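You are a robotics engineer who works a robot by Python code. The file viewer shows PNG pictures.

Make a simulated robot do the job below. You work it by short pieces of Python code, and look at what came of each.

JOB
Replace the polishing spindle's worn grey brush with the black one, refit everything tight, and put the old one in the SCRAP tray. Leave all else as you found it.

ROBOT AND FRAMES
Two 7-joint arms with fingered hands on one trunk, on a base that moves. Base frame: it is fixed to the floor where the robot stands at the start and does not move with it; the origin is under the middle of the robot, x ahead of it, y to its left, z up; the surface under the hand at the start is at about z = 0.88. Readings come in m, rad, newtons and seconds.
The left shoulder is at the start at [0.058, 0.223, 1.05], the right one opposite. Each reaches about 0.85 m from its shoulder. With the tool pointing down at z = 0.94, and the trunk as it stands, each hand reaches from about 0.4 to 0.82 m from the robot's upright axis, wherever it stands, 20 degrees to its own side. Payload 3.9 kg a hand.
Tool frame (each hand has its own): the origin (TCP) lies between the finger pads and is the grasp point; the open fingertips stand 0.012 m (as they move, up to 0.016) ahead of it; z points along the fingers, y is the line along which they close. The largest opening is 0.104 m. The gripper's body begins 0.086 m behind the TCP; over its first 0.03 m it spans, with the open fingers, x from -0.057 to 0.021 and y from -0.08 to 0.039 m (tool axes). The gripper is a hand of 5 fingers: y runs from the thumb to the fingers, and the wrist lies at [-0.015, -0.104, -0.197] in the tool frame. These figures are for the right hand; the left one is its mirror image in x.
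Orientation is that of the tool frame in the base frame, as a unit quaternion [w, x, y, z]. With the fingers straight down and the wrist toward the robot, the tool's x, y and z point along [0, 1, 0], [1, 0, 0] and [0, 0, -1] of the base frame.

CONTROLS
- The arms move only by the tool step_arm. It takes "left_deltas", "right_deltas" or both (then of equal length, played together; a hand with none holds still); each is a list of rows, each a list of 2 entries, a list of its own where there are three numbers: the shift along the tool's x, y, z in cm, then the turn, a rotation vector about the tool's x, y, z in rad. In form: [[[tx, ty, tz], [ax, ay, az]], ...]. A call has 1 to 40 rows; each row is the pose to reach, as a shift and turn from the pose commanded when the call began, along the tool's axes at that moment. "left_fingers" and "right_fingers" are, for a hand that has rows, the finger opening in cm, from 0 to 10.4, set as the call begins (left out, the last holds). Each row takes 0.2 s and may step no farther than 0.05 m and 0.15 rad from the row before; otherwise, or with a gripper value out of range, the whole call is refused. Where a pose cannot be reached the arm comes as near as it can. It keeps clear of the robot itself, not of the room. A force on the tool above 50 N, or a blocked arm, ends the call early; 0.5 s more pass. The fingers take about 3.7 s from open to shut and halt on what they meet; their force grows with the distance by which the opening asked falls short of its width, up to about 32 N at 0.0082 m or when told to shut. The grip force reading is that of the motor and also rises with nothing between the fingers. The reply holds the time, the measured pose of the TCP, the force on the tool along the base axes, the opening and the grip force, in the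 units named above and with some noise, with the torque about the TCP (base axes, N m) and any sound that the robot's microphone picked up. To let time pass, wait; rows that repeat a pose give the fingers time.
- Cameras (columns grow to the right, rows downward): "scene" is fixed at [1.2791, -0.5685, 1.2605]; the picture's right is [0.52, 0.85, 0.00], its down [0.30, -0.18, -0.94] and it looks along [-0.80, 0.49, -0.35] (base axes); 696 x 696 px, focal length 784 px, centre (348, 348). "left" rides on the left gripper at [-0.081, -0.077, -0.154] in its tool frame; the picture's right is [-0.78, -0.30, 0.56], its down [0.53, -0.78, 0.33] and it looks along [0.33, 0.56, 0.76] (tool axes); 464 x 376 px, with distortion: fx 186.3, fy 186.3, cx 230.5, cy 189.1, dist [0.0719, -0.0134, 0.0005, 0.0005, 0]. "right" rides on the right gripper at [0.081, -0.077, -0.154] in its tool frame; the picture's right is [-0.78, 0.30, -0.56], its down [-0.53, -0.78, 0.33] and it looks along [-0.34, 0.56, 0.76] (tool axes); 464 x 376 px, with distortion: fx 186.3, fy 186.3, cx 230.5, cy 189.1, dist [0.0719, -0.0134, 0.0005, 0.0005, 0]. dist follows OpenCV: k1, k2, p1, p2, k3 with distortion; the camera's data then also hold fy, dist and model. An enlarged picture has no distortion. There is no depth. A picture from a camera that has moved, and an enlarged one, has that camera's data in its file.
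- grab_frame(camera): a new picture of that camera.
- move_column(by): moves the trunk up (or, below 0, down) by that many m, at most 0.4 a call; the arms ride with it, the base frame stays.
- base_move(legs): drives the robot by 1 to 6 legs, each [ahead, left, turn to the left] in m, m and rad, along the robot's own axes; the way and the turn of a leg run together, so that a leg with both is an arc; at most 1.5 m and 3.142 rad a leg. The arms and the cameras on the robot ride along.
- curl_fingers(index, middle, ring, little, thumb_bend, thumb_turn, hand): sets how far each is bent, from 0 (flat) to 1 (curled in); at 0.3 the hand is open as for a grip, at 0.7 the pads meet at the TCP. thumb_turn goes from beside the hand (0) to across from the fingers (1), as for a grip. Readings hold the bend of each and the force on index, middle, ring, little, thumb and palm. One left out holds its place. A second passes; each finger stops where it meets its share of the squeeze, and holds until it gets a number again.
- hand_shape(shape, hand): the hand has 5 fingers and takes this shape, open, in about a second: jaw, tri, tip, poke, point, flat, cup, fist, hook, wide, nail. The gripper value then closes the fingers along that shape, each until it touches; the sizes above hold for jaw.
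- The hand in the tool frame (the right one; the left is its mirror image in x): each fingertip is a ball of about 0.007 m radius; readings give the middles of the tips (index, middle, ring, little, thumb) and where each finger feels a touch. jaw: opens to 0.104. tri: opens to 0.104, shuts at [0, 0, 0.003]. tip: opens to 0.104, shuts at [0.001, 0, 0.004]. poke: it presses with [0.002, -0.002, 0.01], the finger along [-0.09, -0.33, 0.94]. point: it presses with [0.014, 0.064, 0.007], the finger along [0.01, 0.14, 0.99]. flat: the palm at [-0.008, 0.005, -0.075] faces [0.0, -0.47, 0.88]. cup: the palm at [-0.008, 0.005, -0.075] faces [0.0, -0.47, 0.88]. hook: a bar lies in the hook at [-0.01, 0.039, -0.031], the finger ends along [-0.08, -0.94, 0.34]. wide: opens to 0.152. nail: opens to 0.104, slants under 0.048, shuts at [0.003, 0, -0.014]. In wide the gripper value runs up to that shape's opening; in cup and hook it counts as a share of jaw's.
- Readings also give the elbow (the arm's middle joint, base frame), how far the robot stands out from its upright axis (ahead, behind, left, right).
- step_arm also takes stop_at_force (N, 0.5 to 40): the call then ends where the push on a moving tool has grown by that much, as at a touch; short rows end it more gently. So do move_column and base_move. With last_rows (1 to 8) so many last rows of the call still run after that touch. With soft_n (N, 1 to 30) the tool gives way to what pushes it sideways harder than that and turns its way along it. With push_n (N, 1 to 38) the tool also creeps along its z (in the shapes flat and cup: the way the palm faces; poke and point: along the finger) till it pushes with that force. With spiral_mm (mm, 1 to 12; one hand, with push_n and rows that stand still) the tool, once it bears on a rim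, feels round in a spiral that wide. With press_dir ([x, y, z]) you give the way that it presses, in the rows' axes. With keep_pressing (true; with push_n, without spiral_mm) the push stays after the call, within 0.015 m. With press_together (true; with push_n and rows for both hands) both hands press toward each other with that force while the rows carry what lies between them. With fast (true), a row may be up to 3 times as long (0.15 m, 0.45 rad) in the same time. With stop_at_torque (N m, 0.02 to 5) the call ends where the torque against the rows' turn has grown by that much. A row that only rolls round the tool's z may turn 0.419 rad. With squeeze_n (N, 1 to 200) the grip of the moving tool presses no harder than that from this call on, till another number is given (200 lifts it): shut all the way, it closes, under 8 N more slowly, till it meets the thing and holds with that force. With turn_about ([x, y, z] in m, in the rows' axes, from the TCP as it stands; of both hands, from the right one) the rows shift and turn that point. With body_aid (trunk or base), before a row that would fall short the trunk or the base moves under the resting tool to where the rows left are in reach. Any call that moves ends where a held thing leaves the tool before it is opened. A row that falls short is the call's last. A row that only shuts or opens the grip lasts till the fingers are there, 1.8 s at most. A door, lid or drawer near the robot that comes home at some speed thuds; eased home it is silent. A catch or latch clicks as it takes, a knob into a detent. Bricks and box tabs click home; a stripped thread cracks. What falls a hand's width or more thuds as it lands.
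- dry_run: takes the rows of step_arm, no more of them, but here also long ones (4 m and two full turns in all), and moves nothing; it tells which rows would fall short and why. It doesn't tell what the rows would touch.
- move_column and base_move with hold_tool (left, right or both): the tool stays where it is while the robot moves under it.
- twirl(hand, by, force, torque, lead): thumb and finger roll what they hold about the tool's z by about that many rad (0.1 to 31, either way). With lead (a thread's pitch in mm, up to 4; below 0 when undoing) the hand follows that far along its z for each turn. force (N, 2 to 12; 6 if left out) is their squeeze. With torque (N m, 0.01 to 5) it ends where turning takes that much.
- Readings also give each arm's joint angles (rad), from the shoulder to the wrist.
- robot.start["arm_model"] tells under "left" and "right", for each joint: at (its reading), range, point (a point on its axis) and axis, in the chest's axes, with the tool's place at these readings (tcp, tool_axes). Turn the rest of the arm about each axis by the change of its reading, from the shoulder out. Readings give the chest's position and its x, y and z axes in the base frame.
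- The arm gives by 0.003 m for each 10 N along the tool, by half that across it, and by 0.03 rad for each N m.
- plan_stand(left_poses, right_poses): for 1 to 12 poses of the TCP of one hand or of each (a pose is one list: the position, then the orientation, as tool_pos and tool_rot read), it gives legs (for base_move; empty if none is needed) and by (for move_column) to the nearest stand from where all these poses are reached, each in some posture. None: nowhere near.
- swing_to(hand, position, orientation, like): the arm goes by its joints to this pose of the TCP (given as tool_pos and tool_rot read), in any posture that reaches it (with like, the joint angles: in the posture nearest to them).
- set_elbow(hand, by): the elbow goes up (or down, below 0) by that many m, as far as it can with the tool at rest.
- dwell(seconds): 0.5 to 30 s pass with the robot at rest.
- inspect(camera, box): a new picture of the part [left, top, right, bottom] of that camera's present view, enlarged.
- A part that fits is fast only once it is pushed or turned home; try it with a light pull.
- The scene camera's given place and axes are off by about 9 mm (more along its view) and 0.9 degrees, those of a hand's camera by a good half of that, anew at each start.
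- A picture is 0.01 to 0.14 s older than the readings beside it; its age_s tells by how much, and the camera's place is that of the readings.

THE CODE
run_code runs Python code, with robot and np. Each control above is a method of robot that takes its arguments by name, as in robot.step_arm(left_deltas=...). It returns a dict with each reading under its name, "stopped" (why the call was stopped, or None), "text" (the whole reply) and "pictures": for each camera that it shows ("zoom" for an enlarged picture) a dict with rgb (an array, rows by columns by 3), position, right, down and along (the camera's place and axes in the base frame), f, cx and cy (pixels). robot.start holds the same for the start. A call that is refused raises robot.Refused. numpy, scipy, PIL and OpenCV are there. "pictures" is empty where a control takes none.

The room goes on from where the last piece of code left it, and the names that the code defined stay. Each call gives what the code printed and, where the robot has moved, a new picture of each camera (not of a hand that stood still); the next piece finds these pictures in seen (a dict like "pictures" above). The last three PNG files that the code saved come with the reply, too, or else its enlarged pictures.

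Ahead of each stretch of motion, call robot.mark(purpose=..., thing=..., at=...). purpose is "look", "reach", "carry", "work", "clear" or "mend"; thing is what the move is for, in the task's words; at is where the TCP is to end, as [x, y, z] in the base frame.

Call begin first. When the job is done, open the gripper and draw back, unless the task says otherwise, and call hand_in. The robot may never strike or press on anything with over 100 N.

Request:
begin()

```text
The code runs in /workdir/runs/start0.
t: 0.0
left_tool_pos: [0.4644, 0.272, 1.0938]
left_tool_rot: [-0.001, 0.707, 0.707, -0.002]
left_contact_force: [0.0, 0.2, 0.6]
left_moment: [0.0, 0.03, 0.01]
left_opening: 0.1038
left_grasp_force: 0.0
left_shape: jaw
left_bend: [0.3, 0.3, 0.3, 0.3, 0.3, 0.97]
left_finger forces: [0.0, 0.0, 0.0, 0.0, 0.0, 0.1]
left_fingertips: [[-0.0056, 0.0572, 0.0031], [0.011, 0.059, 0.0041], [0.0282, 0.06, 0.0001], [0.043, 0.0568, -0.0185], [-0.0002, -0.0587, 0.0014]]
left_joint angles: [1.77, 0.909, -0.712, 1.937, 1.33, -2.011, 0.813]
left_elbow: [0.2693, 0.4734, 1.0718]
right_tool_pos: [0.5616, -0.1668, 1.0755]
right_tool_rot: [-0.001, 0.707, 0.707, -0.001]
right_contact_force: [0.4, 0.3, 0.5]
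right_moment: [0.02, 0.0, 0.02]
right_opening: 0.1036
right_grasp_force: 0.1
right_shape: jaw
right_bend: [0.3, 0.3, 0.3, 0.3, 0.3, 0.97]
right_finger forces: [0.1, 0.0, 0.1, 0.0, 0.0, 0.1]
right_fingertips: [[0.0058, 0.0576, 0.003], [-0.0109, 0.0593, 0.0039], [-0.0288, 0.0594, 0.0], [-0.0428, 0.0561, -0.0184], [-0.0002, -0.0588, 0.002]]
right_joint angles: [1.868, 0.609, -1.007, 1.656, -1.983, 1.833, -2.269]
right_elbow: [0.3335, -0.3972, 1.094]
trunk travel left (down, up): [-0.174, 0.217]
robot x, y, heading: [-0.0009, 0.0053, -0.0]
stands out: [0.636, 0.424, 0.554, 0.475]
chest position: [0.0229, 0.0003, 1.0556]
chest axes: [[0.9853, 0.0, -0.1709], [0.0, 1.0, -0.0005], [0.1709, 0.0005, 0.9853]]
at 0 s; pictures: scene, right, left
```

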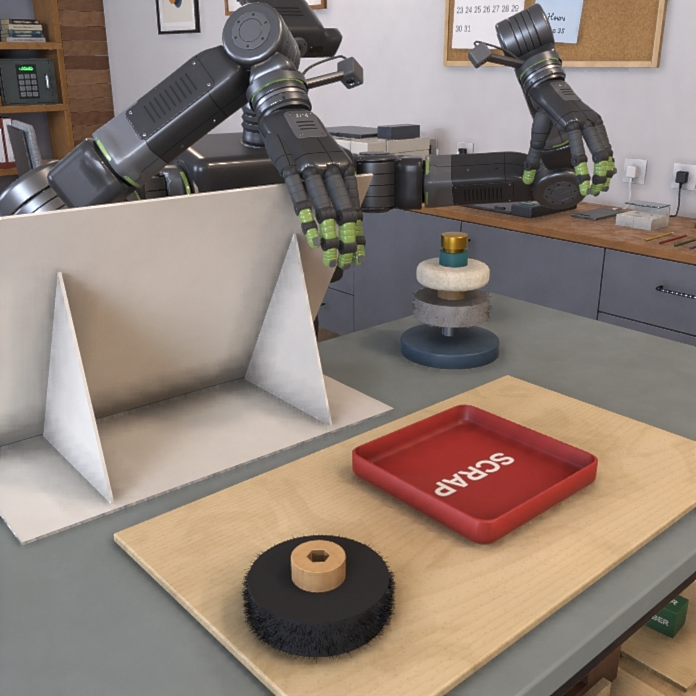

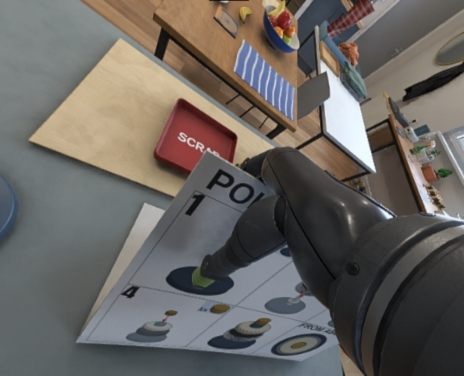

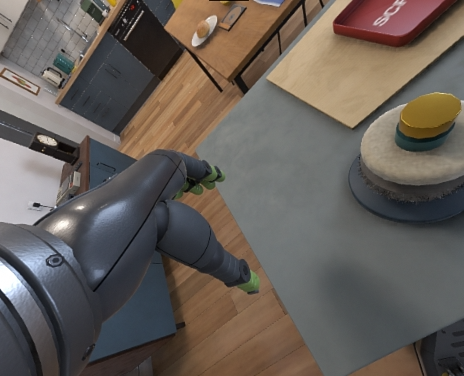

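```python
from PIL import Image
import os
print(robot.start.keys())
print(robot.start['arm_model'])
for k,v in robot.start['pictures'].items():
    print(k,{a:b for a,b in v.items() if a!='rgb'})
def save(p,n): Image.fromarray(p['rgb']).save(n)
z1=robot.inspect(camera='scene',box=[385,220,525,380])['pictures']['zoom']; save(z1,'a.png')
z2=robot.inspect(camera='scene',box=[230,500,410,680])['pictures']['zoom']; save(z2,'b.png')
z3=robot.inspect(camera='right',box=[70,140,350,376])['pictures']['zoom']; save(z3,'c.png')
print({a:b for a,b in z1.items() if a!='rgb'}, z1['rgb'].shape)
```

```text
dict_keys(['stopped', 'text', 't', 'left_tool_pos', 'left_tool_rot', 'left_contact_force', 'left_moment', 'left_opening', 'left_grasp_force', 'left_shape', 'left_bend', 'left_finger forces', 'left_fingertips', 'left_joint angles', 'left_elbow', 'right_tool_pos', 'right_tool_rot', 'right_contact_force', 'right_moment', 'right_opening', 'right_grasp_force', 'right_shape', 'right_bend', 'right_finger forces', 'right_fingertips', 'right_joint angles', 'right_elbow', 'trunk travel left (down, up)', 'robot x, y, heading', 'stands out', 'chest position', 'chest axes', 'pictures', 'arm_model'])
{'left': {'at': [1.77011, 0.90949, -0.71157, 1.93801, 1.32994, -2.01149, 0.8142], 'range': [[-1.15192, 2.96706], [-0.40143, 2.56563], [-2.56563, 2.56563], [0.03491, 2.51327], [-2.86234, 2.86234], [-2.00713, 2.00713], [-3.00197, 3.00197]], 'point': [[0.0371, 0.153, 0.0004], [0.0371, 0.2226, 0.0004], [0.0963, 0.3001, 0.0125], [0.2413, 0.4731, 0.0578], [0.266, 0.4213, 0.1382], [0.2894, 0.286, 0.2913], [0.3295, 0.286, 0.2536]], 'axis': [[0.0001, -1.0, -0.0005], [-0.2006, -0.0005, 0.9797], [-0.6016, -0.7892, -0.1235], [0.7166, -0.4648, -0.5201], [-0.1136, 0.6579, -0.7445], [-0.4974, -0.6863, -0.5306], [-0.7294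, -0.0002, 0.6841]], 'slides': [False, False, False, False, False, False, False], 'tcp': [0.426, 0.271, 0.1148], 'tool_axes': [[0.0, 1.0, 0.0003], [0.9853, -0.0001, 0.1709], [0.1709, 0.0003, -0.9853]]}, 'right': {'at': [1.86715, 0.60842, -1.00758, 1.65684, -1.98182, 1.83277, -2.26823], 'range': [[-1.15192, 2.96706], [-0.40143, 2.56563], [-2.56563, 2.56563], [0.03491, 2.51327], [-2.86234, 2.86234], [-2.00713, 2.00713], [-3.00197, 3.00197]], 'point': [[0.0372, -0.154, 0.0002], [0.0372, -0.2235, 0.0002], [0.1142, -0.2797, 0.0239], [0.3002, -0.3969, 0.0924], [0.3391, -0.3355, 0.1592], [0.3876, -0.1833, 0.2887], [0.4278, -0.1833, 0.2511]], 'axis': [[0.0001, -1.0, -0.0005], [0.2946, 0.0005, -0.9556], [0.7842, -0.5716, 0.2415], [-0.5407, -0.4384, 0.7179], [0.2359, 0.7402, 0.6297], [-0.5242, 0.6425, -0.5589], [0.7293, -0.0002, -0.6842]], 'slides': [False, False, False, False, False, False, False], 'tcp': [0.5242, -0.1683, 0.1122], 'tool_axes': [[0.0005, 1.0, 0.0002], [0.9853, -0.0005, 0.1706], [0.1706, 0.0001, -0.9853]]}}
scene {'position': array([ 1.2791, -0.5685,  1.2605]), 'right': array([0.5188, 0.8549, 0.    ]), 'down': array([ 0.297 , -0.1802, -0.9377]), 'along': array([-0.8016,  0.4865, -0.3474]), 'f': 783.9, 'cx': 348.0, 'cy': 348.0, 'age_s': 0.113}
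right {'position': array([ 0.4839, -0.0865,  1.229 ]), 'right': array([ 0.2967, -0.7759,  0.5568]), 'down': array([-0.7771, -0.535 , -0.3313]), 'along': array([ 0.5549, -0.3344, -0.7618]), 'f': 186.3, 'cx': 230.5, 'cy': 189.1, 'fy': 186.3, 'dist': array([ 0.0719, -0.0134,  0.0005,  0.0005,  0.    ]), 'model': 'radial', 'age_s': 0.022}
left {'position': array([0.3878, 0.1913, 1.2475]), 'right': array([-0.2966, -0.7773, -0.5548]), 'down': array([-0.7779,  0.5337, -0.3319]), 'along': array([ 0.5541,  0.3331, -0.7629]), 'f': 186.3, 'cx': 230.5, 'cy': 189.1, 'fy': 186.3, 'dist': array([ 0.0719, -0.0134,  0.0005,  0.0005,  0.    ]), 'model': 'radial', 'age_s': 0.032}
{'position': array([ 1.2791, -0.5685,  1.2605]), 'right': array([0.5188, 0.8549, 0.    ]), 'down': array([ 0.297 , -0.1802, -0.9377]), 'along': array([-0.8016,  0.4865, -0.3474]), 'f': 3410.1, 'cx': -117.4, 'cy': 556.8, 'age_s': 0.113} (696, 696, 3)
at 0 s; pictures: a.png, b.png, c.png
```

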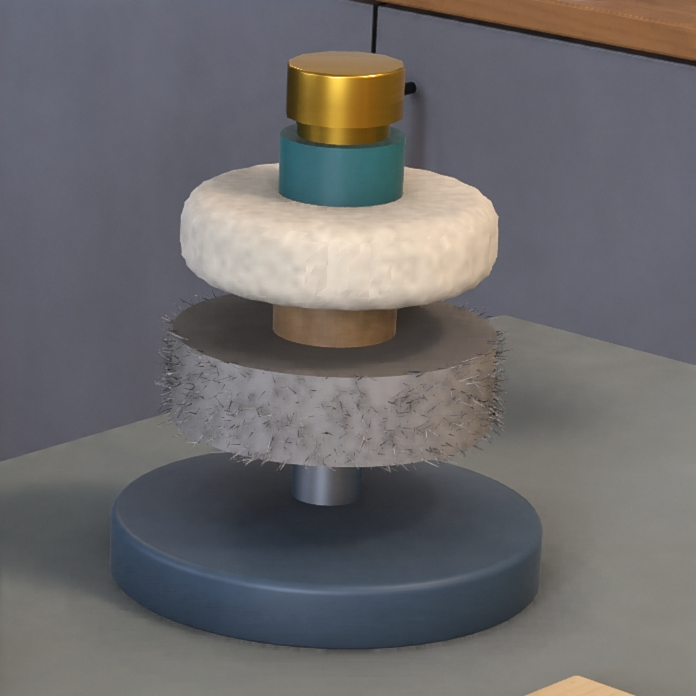

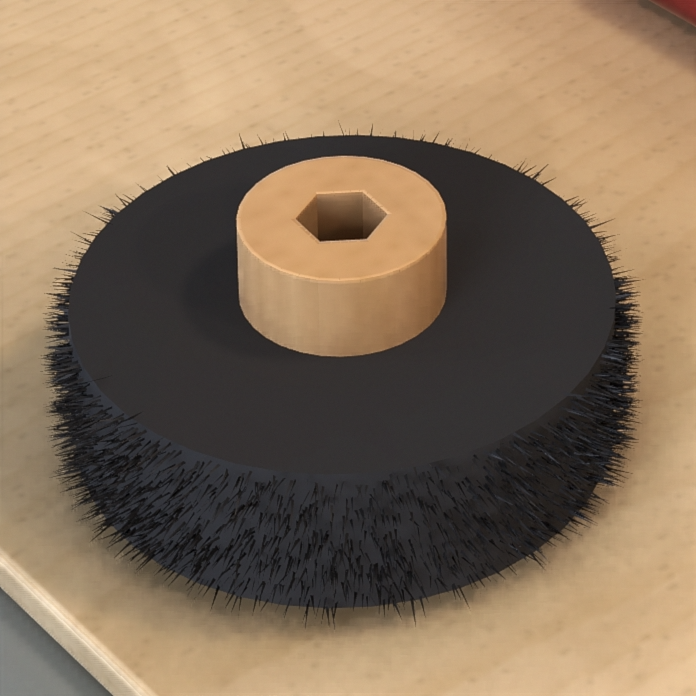

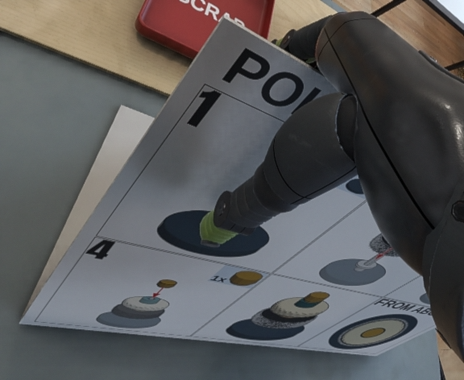

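```python
import cv2
def zoom(cam,box,name=None,up=1):
    p=robot.inspect(camera=cam,box=box)['pictures']['zoom']
    if name:
        im=Image.fromarray(p['rgb'])
        if up!=1: im=im.resize((int(im.width*up),int(im.height*up)),Image.LANCZOS)
        im.save(name)
    return p
za=zoom('right',[100,270,230,376],'a.png',2)
zb=zoom('right',[200,250,350,376],'b.png',2)
zl=zoom('left',[320,85,464,235],'c.png',2)
print({a:b for a,b in zl.items() if a!='rgb'}, zl['rgb'].shape)
```

```text
{'position': array([0.3878, 0.1913, 1.2475]), 'right': array([-0.2966, -0.7773, -0.5548]), 'down': array([-0.7779,  0.5337, -0.3319]), 'along': array([ 0.5541,  0.3331, -0.7629]), 'f': 485.8, 'cx': -107.0, 'cy': 262.8, 'age_s': 0.032} (380, 464, 3)
at 0 s; pictures: a.png, b.png, c.png
```

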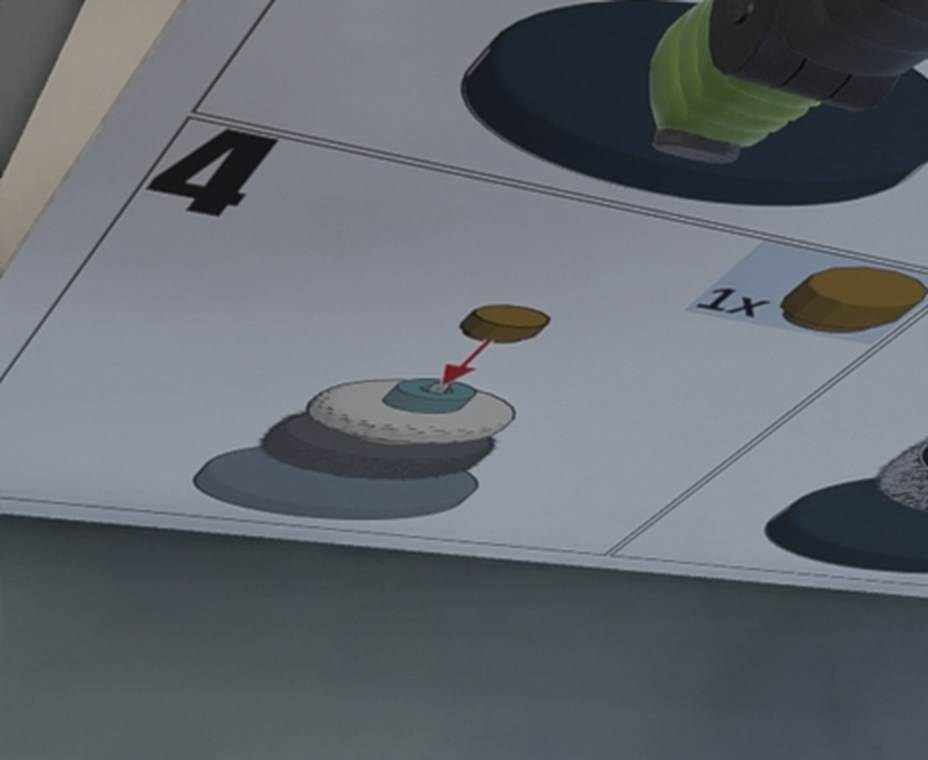

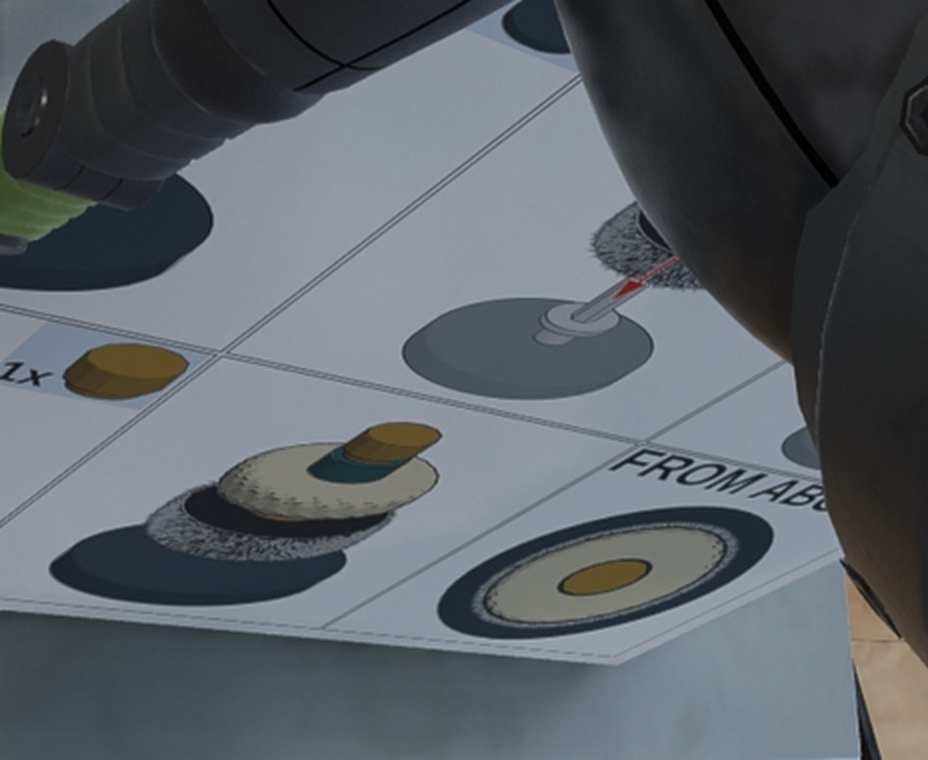

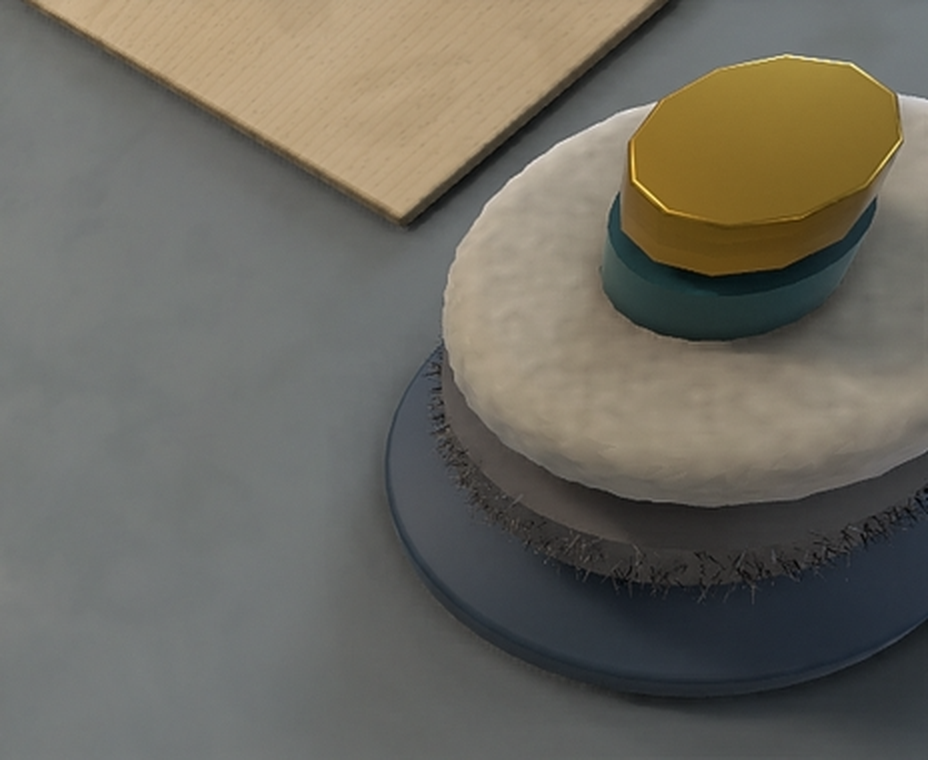

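```python
from scipy.spatial.transform import Rotation as Rot
from scipy.optimize import least_squares
def ray(p,u,v):
    if 'dist' in p and p.get('dist') is not None:
        K=np.array([[p['f'],0,p['cx']],[0,p.get('fy',p['f']),p['cy']],[0,0,1]])
        x,y=cv2.undistortPoints(np.array([[[u,v]]],float),K,np.array(p['dist']))[0,0]
    else:
        x=(u-p['cx'])/p['f'];y=(v-p['cy'])/p['f']
    d=x*np.array(p['right'])+y*np.array(p['down'])+np.array(p['along'])
    return np.array(p['position']),d/np.linalg.norm(d)
def onz(p,u,v,z):
    o,d=ray(p,u,v); return o+d*(z-o[2])/d[2]
def proj(p,X):
    X=np.atleast_2d(X)-p['position']
    x=X@p['right']/(X@p['along']);y=X@p['down']/(X@p['along'])
    if 'dist' in p:
        k1,k2,p1,p2,k3=p['dist'];r2=x*x+y*y;s=1+k1*r2+k2*r2**2+k3*r2**3
        x,y=x*s+2*p1*x*y+p2*(r2+2*x*x),y*s+p1*(r2+2*y*y)+2*p2*x*y
    return np.stack([x*p['f']+p['cx'],y*p['f']+p['cy']],-1)
def tri(*rs):
    A=np.zeros((3,3));b=np.zeros(3)
    for o,d in rs:
        M=np.eye(3)-np.outer(d,d);A+=M;b+=M@o
    X=np.linalg.solve(A,b)
    return X,[np.linalg.norm(np.cross(X-o,d)) for o,d in rs]
S=robot.start['pictures']['scene'];L=robot.start['pictures']['left'];Rr=robot.start['pictures']['right']
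print('cap top',tri(ray(z1,346,63),ray(zl,766/2,140/2)))
print('board corner',tri(ray(S,508,376),ray(zl,402/2,220/2),ray(Rr,28,141)))
print('board corner2',tri(ray(L,266,78),ray(Rr,121,38)))
print('card foot',tri(ray(S,393,408),ray(Rr,144,203)))
for z in (0.88,0.886):
    print(z,[onz(S,*uv,z).round(3) for uv in [(508,376),(114,535),(393,408),(24,543)]])
print(onz(z1,326,590,0.88))
print('brush hub', onz(z2,342,216,0.93))
for uv in [(466,405),(353,452),(487,524),(597,459)]: print('tray',onz(S,*uv,0.905))
for uv in [(372,175),(0,217)]: print(ray(S,*uv))
print('card top',tri(ray(S,372,175),ray(Rr,206,151)))
print('card bottom',onz(Rr,77,342,0.88),onz(Rr,299,361,0.88))
print('table', onz(L,195,150,0.88),onz(L,325,376,0.88),onz(L,345,376,0.88),onz(L,464,318,0.88),onz(L,330,5,0.88))
```

```text
cap top (array([0.48436549, 0.0773606 , 1.04316759]), [np.float64(0.00026533639886486667), np.float64(0.00026533639886500425)])
board corner (array([0.60531048, 0.074851  , 0.88641687]), [np.float64(0.0004779126823363965), np.float64(0.0008328731995143571), np.float64(0.0008896583925644555)])
board corner2 (array([0.8949515 , 0.12625906, 0.88899935]), [np.float64(6.555373581089659e-05), np.float64(6.555373581096663e-05)])
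card foot (array([ 0.60319782, -0.09474437,  0.88198118]), [np.float64(0.0024581489148817488), np.float64(0.002458148914881719)])
0.88 [array([0.595, 0.085, 0.88 ]), array([ 0.689, -0.443,  0.88 ]), array([ 0.599, -0.095,  0.88 ]), array([ 0.662, -0.511,  0.88 ])]
0.886 [array([0.605, 0.075, 0.886]), array([ 0.698, -0.445,  0.886]), array([ 0.61 , -0.102,  0.886]), array([ 0.671, -0.512,  0.886])]
[0.49868409 0.06746924 0.88      ]
brush hub [ 0.86742486 -0.34310098  0.93      ]
tray [ 0.67866969 -0.05346226  0.905     ]
tray [ 0.70728567 -0.2158323   0.905     ]
tray [ 0.86944374 -0.18770383  0.905     ]
tray [ 0.83877517 -0.02616641  0.905     ]
(array([ 1.2791, -0.5685,  1.2605]), array([-0.83091755,  0.53923962, -0.13710089]))
(array([ 1.2791, -0.5685,  1.2605]), array([-0.97722429,  0.12387091, -0.17230407]))
card top (array([ 0.55991065, -0.1010339 ,  1.14197229]), [np.float64(0.0006453187173513179), np.float64(0.0006453187173513908)])
card bottom [ 0.41828913 -0.12170116  0.88      ] [ 0.47516692 -0.52296156  0.88      ]
table [0.87045677 0.4217845  0.88      ] [0.30013535 0.31909495 0.88      ] [0.29652731 0.29345975 0.88      ] [0.32339751 0.14036454 0.88      ] [ 0.95397098 -0.0862508   0.88      ]
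at 0 s; pictures: none, as the robot has not moved
```

```python
from PIL import ImageDraw
AX=np.array([0.4844,0.0774])
def circ(c,z,r,n=90):
    t=np.linspace(0,2*np.pi,n); return np.stack([c[0]+r*np.cos(t),c[1]+r*np.sin(t),np.full(n,z)],1)
def fit_front(p,c,ul,ur,vf):
    def f(x):
        q=proj(p,circ(c,x[0],x[1],720)); return [np.ptp(q[:,0])-(ur-ul),q[:,1].max()-vf]
    s=least_squares(f,[0.95,0.03]).x
    q=proj(p,circ(c,*s,720))
    return s.round(4), round((q[:,0].max()+q[:,0].min())/2-(ul+ur)/2,1)
for n,a in dict(captop=(288,405,76),capbot=(286,404,127),neckbot=(297,390,145),tealtop=(280,405,149),tealbot=(279,403,207),woodbot=(273,397,347),greytop=(168,500,377),greybot=(168,494,467),postbot=(293,362,505),basetop=(111,543,590),basebot=(112,540,649)).items():
    print(n,fit_front(z1,AX,*a))
def overlay(p,curves,name,up=1):
    im=Image.fromarray(p['rgb']); im=im.resize((int(im.width*up),int(im.height*up)),Image.LANCZOS); d=ImageDraw.Draw(im)
    for c in curves:
        q=(proj(p,c)+0.0)*up
        if len(q)==1: d.ellipse([q[0,0]-3,q[0,1]-3,q[0,0]+3,q[0,1]+3],outline=(255,0,0))
        else: d.line([tuple(x) for x in q],fill=(255,0,0),width=1)
    im.save(name)
# black brush
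def f(x):
    cx,cy,zt,zh,rh,rb=x
    r=[]
    q=proj(z2,circ((cx,cy),zt,rh,720)); r+=[q[:,0].min()-236,q[:,0].max()-447,q[:,1].min()-155,q[:,1].max()-283]
    q=proj(z2,circ((cx,cy),zh,rh,720)); r+=[q[:,1].max()-356]
    q=proj(z2,circ((cx,cy),zh,rb,720)); r+=[q[:,0].min()-69,q[:,0].max()-616,q[:,1].min()-135,q[:,1].max()-477]
    q=proj(z2,circ((cx,cy),0.886,rb,720)); r+=[q[:,1].max()-607]
    return r
s=least_squares(f,[0.867,-0.343,0.93,0.914,0.019,0.05]);print(s.x,s.fun.round(1))
hexp=[(296,219),(316,193),(363,191),(389,213),(368,239),(320,241)]
H=np.array([onz(z2,*h,s.x[2]) for h in hexp]);c=H.mean(0);print(c,np.linalg.norm(H-c,axis=1),np.degrees(np.arctan2(*(H-c)[:,1::-1].T))%60)
zc=zoom('scene',[425,222,485,282],'a.png')
zd=zoom('scene',[340,390,610,560],'b.png')
```

```text
captop (array([1.0431, 0.0175]), np.float64(0.8))
capbot (array([1.0277, 0.0177]), np.float64(-0.1))
neckbot (array([1.0214, 0.014 ]), np.float64(0.4))
tealtop (array([1.0213, 0.0188]), np.float64(1.4))
tealbot (array([1.0035, 0.0188]), np.float64(0.2))
woodbot (array([0.9598, 0.019 ]), np.float64(-0.4))
greytop (array([0.9602, 0.0509]), np.float64(1.4))
greybot (array([0.932 , 0.0505]), np.float64(0.2))
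postbot (array([0.9059, 0.0108]), np.float64(-0.9))
basetop (array([0.8992, 0.0676]), np.float64(0.2))
basebot (array([0.8802, 0.0674]), np.float64(-1.6))
[ 0.86755974 -0.34322744  0.92993172  0.91378792  0.01928584  0.05041674] [ 0.2  0.4  1.1 -1.   1.7 -0.9  0.3  0.  -1.6 -0. ]
[ 0.86728716 -0.3430221   0.92993172] [0.00842876 0.00870981 0.00851968 0.00862323 0.00860355 0.00848955] [5.43371124 4.32704814 3.61987791 4.47581063 3.85062923 2.86194484]
at 0 s; pictures: a.png, b.png
```

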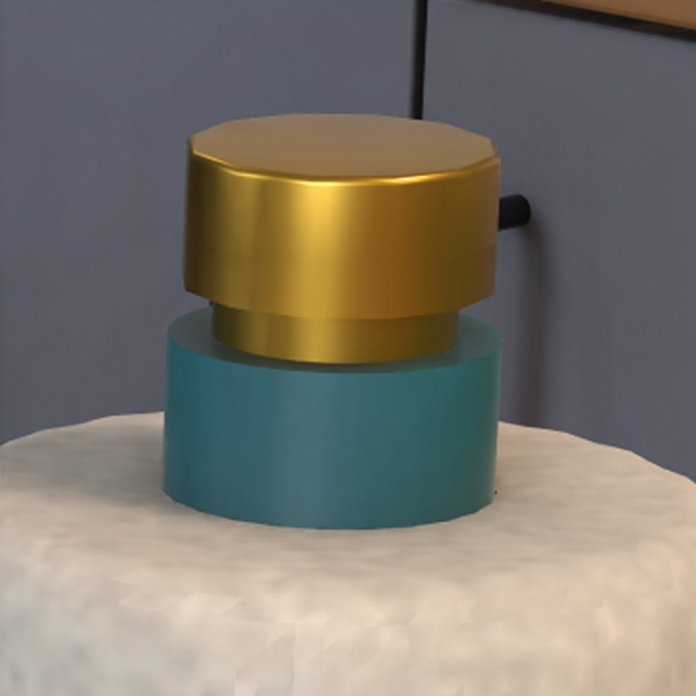

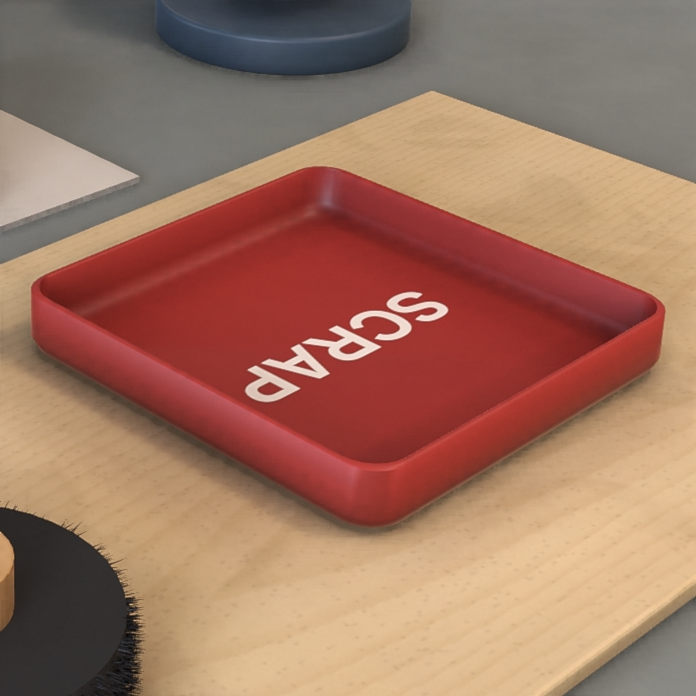

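```python
QD=[0,0.70711,0.70711,0]
r=robot.plan_stand(right_poses=[[0.8675,-0.343,0.922]+QD]);print(r['text'])
r=robot.plan_stand(right_poses=[[0.8675,-0.343,0.922]+QD,[0.8675,-0.343,1.25]+QD]);print(r['text'])
r=robot.plan_stand(left_poses=[[0.8675,-0.343,0.922]+QD]);print(r['text'])
for x in (0.9,0.95,1.0):
    r=robot.plan_stand(right_poses=[[x,-0.343,0.922]+QD]);print(x,r['text'])
print('table right end',onz(zb,840/2,560/2,0.88),onz(zb,858/2,755/2,0.88))
print('table far',onz(Rr,77,0,0.88),onz(S,696,530,0.88),onz(S,500,696,0.88))
print('dining',onz(Rr,156,58,0),onz(L,245,92,0),onz(L,222,91,0))
print('cabinet',onz(L,181,325,0),onz(L,120,133,0))
zoom('left',[364,290,464,376],'a.png',2)
zoom('scene',[290,100,450,350],'b.png')
zoom('scene',[520,520,696,696],'c.png');
```

```text
legs: [[0.075, -0.15, 0.0], [0.0, 0.0, 1.047]]
by: 0.0
legs: [[0.075, -0.225, 0.0], [0.0, 0.0, 1.047]]
by: 0.2
legs: [[0.15, -0.525, 0.0], [0.0, 0.0, -0.262]]
by: 0.0
0.9 legs: [[0.075, -0.225, 0.0], [0.0, 0.0, 1.047]]
by: 0.0
0.95 legs: [[0.075, -0.225, 0.0], [0.0, 0.0, 1.047]]
by: 0.0
1.0 legs: [[0.15, -0.525, 0.0], [0.0, 0.0, 1.571]]
by: 0.0
table right end [ 0.53601779 -0.65999029  0.88      ] [ 0.47644465 -0.67102972  0.88      ]
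table far [0.90683117 0.21871619 0.88      ] [ 0.94086876 -0.01355984  0.88      ] [ 0.99552007 -0.28336799  0.88      ]
dining [2.065845   0.44932565 0.        ] [2.21387798 0.19211931 0.        ] [2.52487353 0.39372327 0.        ]
cabinet [0.50900314 1.51765227 0.        ] [3.83672246 2.45362163 0.        ]
at 0 s; pictures: scene, a.png, b.png, c.png
```

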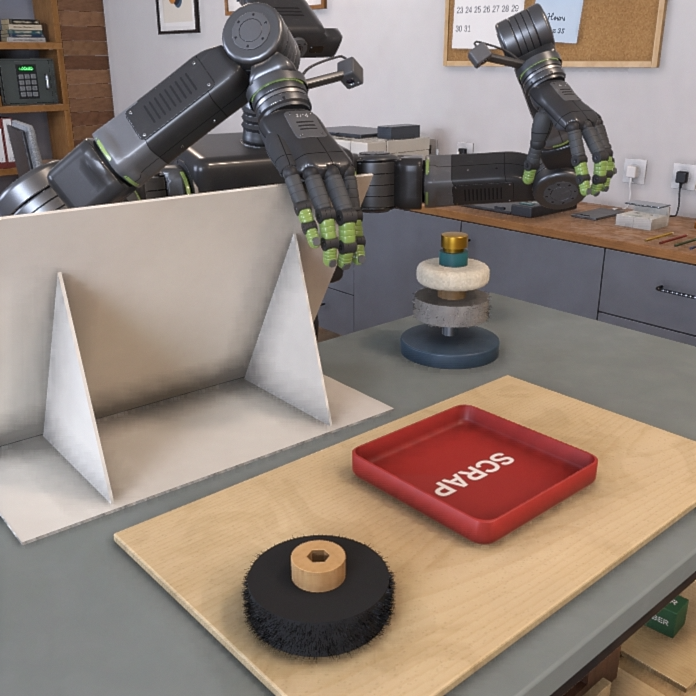

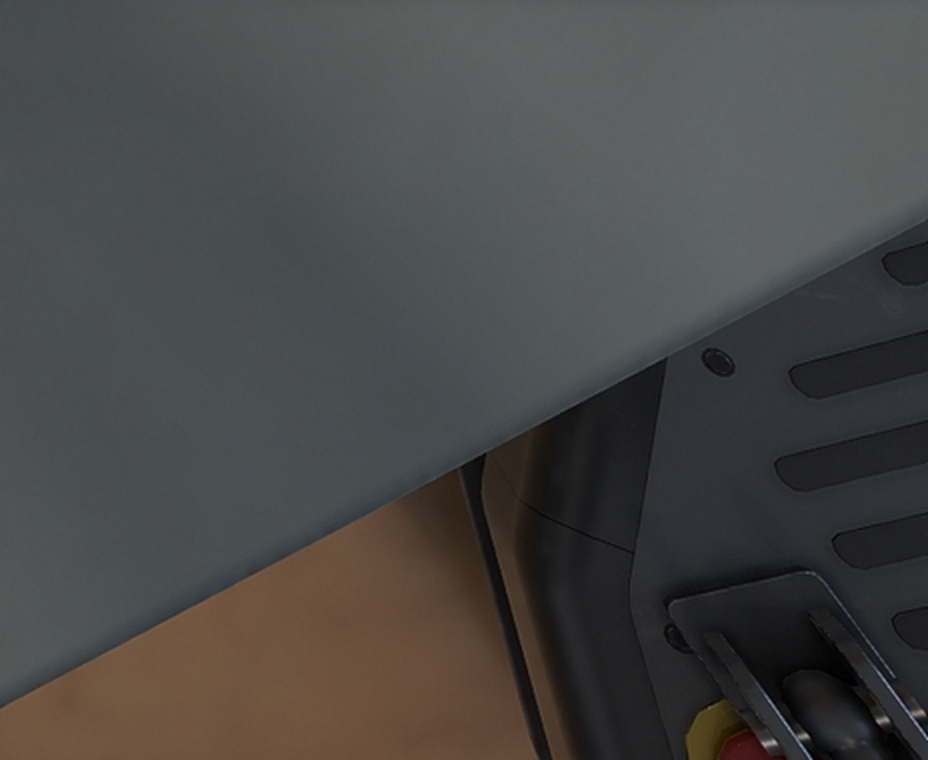

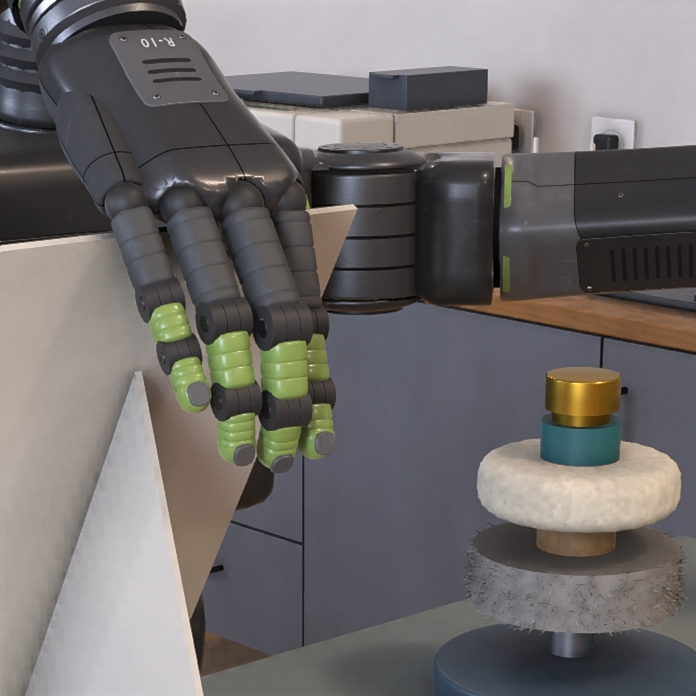

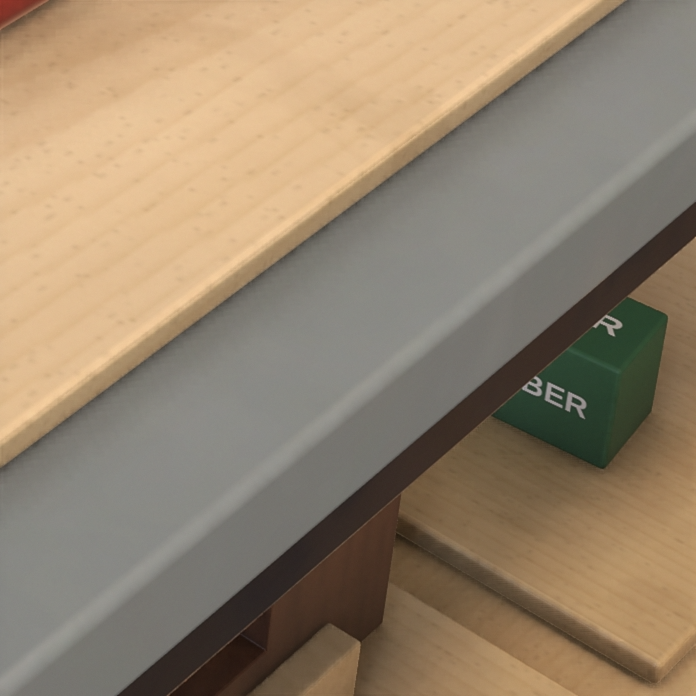

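```python
robot.mark(purpose='reach',thing="polishing spindle's cap",at=[0.464,0.272,1.30])
r=robot.move_column(by=0.21);print(r['text']);last=r
p=robot.grab_frame(camera='right')['pictures']['right'];R1=p
Image.fromarray(p['rgb']).resize((928,752),Image.LANCZOS).save('a.png')
```

```text
t: 3.4
left_tool_pos: [0.4634, 0.2717, 1.3036]
left_tool_rot: [0.0, 0.707, 0.707, 0.0]
left_contact_force: [-0.5, 0.1, -0.1]
left_moment: [-0.03, -0.01, -0.02]
left_opening: 0.1038
left_grasp_force: 0.0
left_shape: jaw
left_bend: [0.3, 0.3, 0.3, 0.3, 0.3, 0.97]
left_finger forces: [0.0, 0.0, 0.0, 0.1, 0.0, 0.0]
left_fingertips: [[-0.0056, 0.0572, 0.0031], [0.011, 0.059, 0.0041], [0.0282, 0.06, 0.0001], [0.043, 0.0568, -0.0185], [-0.0002, -0.0587, 0.0014]]
left_joint angles: [1.504, 0.796, -0.642, 1.808, 1.15, -2.009, 0.688]
left_elbow: [0.2493, 0.4479, 1.268]
right_tool_pos: [0.5601, -0.166, 1.2839]
right_tool_rot: [0.0, 0.706, 0.708, -0.001]
right_contact_force: [-0.8, -0.7, 0.3]
right_moment: [-0.02, -0.02, -0.02]
right_opening: 0.1036
right_grasp_force: 0.0
right_shape: jaw
right_bend: [0.3, 0.3, 0.3, 0.3, 0.3, 0.97]
right_finger forces: [0.1, 0.0, 0.0, 0.0, 0.0, 0.0]
right_fingertips: [[0.0058, 0.0576, 0.003], [-0.0109, 0.0593, 0.0039], [-0.0288, 0.0594, 0.0], [-0.0428, 0.0561, -0.0184], [-0.0002, -0.0588, 0.002]]
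right_joint angles: [1.815, 0.593, -1.25, 1.478, -1.911, 1.623, -2.321]
right_elbow: [0.2819, -0.3924, 1.3456]
trunk travel left (down, up): [-0.384, 0.007]
robot x, y, heading: [-0.0008, 0.0053, -0.0]
stands out: [0.636, 0.307, 0.53, 0.467]
chest position: [-0.0277, 0.0008, 1.2693]
chest axes: [[1.0, 0.0, -0.0024], [0.0, 1.0, -0.0004], [0.0024, 0.0004, 1.0]]
at 3 s; pictures: scene, right, left, a.png
```

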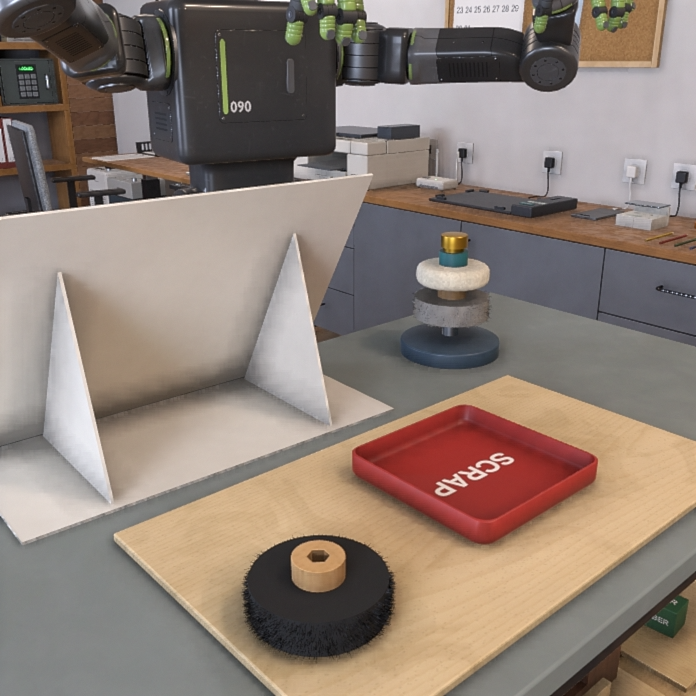

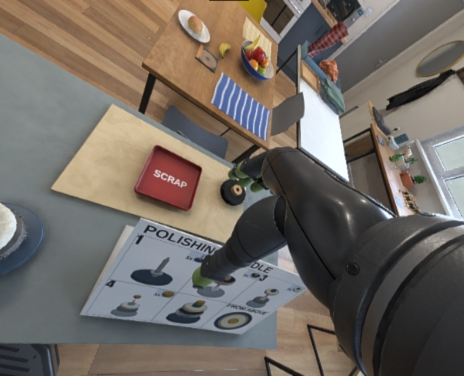

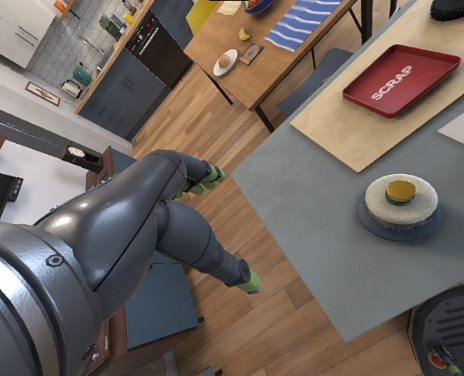

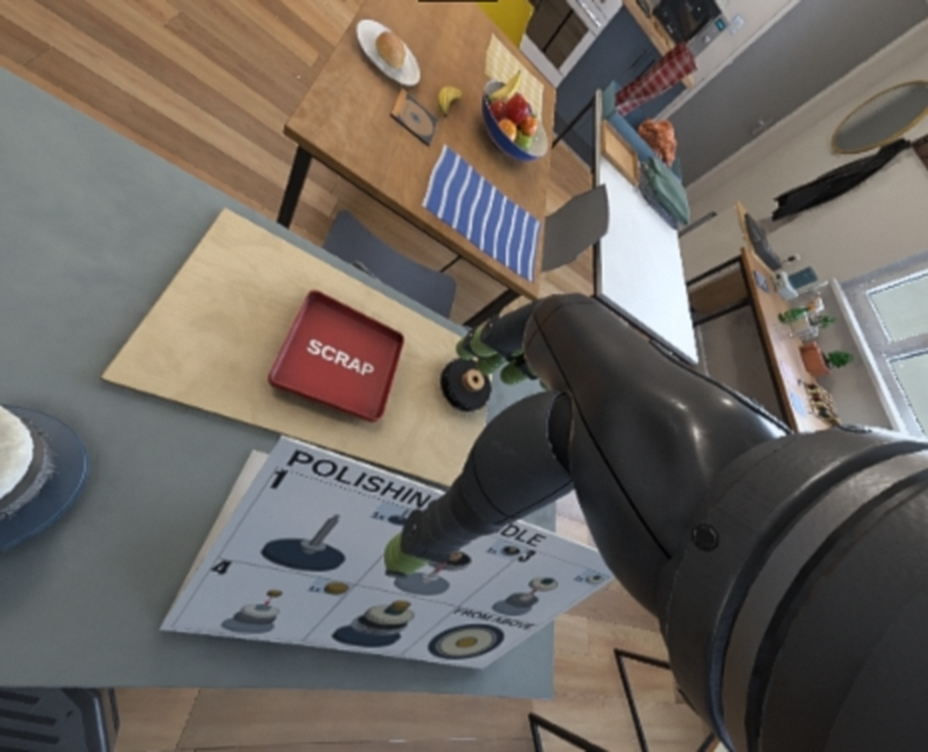

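```python
L1=seen['left'];R1=seen['right']
za=zoom('right',[115,225,205,300],'a.png',2)
zb=zoom('right',[0,290,120,376],'b.png',2)
zc=zoom('left',[364,270,464,376],'c.png',2)
print('table',onz(R1,277,349,0.88),onz(R1,0,343,0.88),onz(L1,346,341,0.88),onz(L1,231,175,0.88))
print('stool',onz(R1,308,326,0),onz(R1,265,357,0),onz(R1,335,333,0))
print('card',tri(ray(S,372,175),ray(R1,140,217.5)),onz(R1,307,290,1.142),onz(R1,81,314,0.88),onz(R1,241,334,0.88))
for z in (0.05,0.15,0.25):
    print(z,[onz(R1,*uv,z).round(3) for uv in [(57,345),(59,358),(55,372)]],[onz(L1,*uv,z).round(3) for uv in [(411,310),(407,330),(419,372)]])
print('shelf?',[onz(R1,*uv,0).round(3) for uv in [(99,346),(90,371),(265,358)]])
```

```text
table [ 0.47315953 -0.68045455  0.88      ] [ 0.35533373 -0.03677232  0.88      ] [0.2934256  0.31657133 0.88      ] [0.86740185 0.41938069 0.88      ]
stool [ 0.71207529 -1.98879409  0.        ] [ 3.87065443e-01 -1.49981592e+00 -2.22044605e-16] [ 0.76688401 -2.40843204  0.        ]
card (array([ 0.56178314, -0.09983597,  1.1422045 ]), [np.float64(0.0026569312605352552), np.float64(0.0026569312605352695)]) [ 0.59086288 -0.47071405  1.142     ] [ 0.41636845 -0.11920883  0.88      ] [ 0.47407014 -0.52926347  0.88      ]
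0.05 [array([ 0.197, -0.157,  0.05 ]), array([ 0.158, -0.196,  0.05 ]), array([ 0.114, -0.214,  0.05 ])] [array([0.209, 0.149, 0.05 ]), array([0.146, 0.216, 0.05 ]), array([0.01 , 0.276, 0.05 ])]
0.15 [array([ 0.218, -0.152,  0.15 ]), array([ 0.182, -0.188,  0.15 ]), array([ 0.141, -0.205,  0.15 ])] [array([0.222, 0.152, 0.15 ]), array([0.163, 0.214, 0.15 ]), array([0.037, 0.27 , 0.15 ])]
0.25 [array([ 0.238, -0.147,  0.25 ]), array([ 0.205, -0.18 ,  0.25 ]), array([ 0.167, -0.195,  0.25 ])] [array([0.235, 0.155, 0.25 ]), array([0.18 , 0.212, 0.25 ]), array([0.063, 0.264, 0.25 ])]
shelf? [array([ 0.215, -0.336,  0.   ]), array([ 0.124, -0.358,  0.   ]), array([ 0.382, -1.501,  0.   ])]
at 3 s; pictures: a.png, b.png, c.png
```

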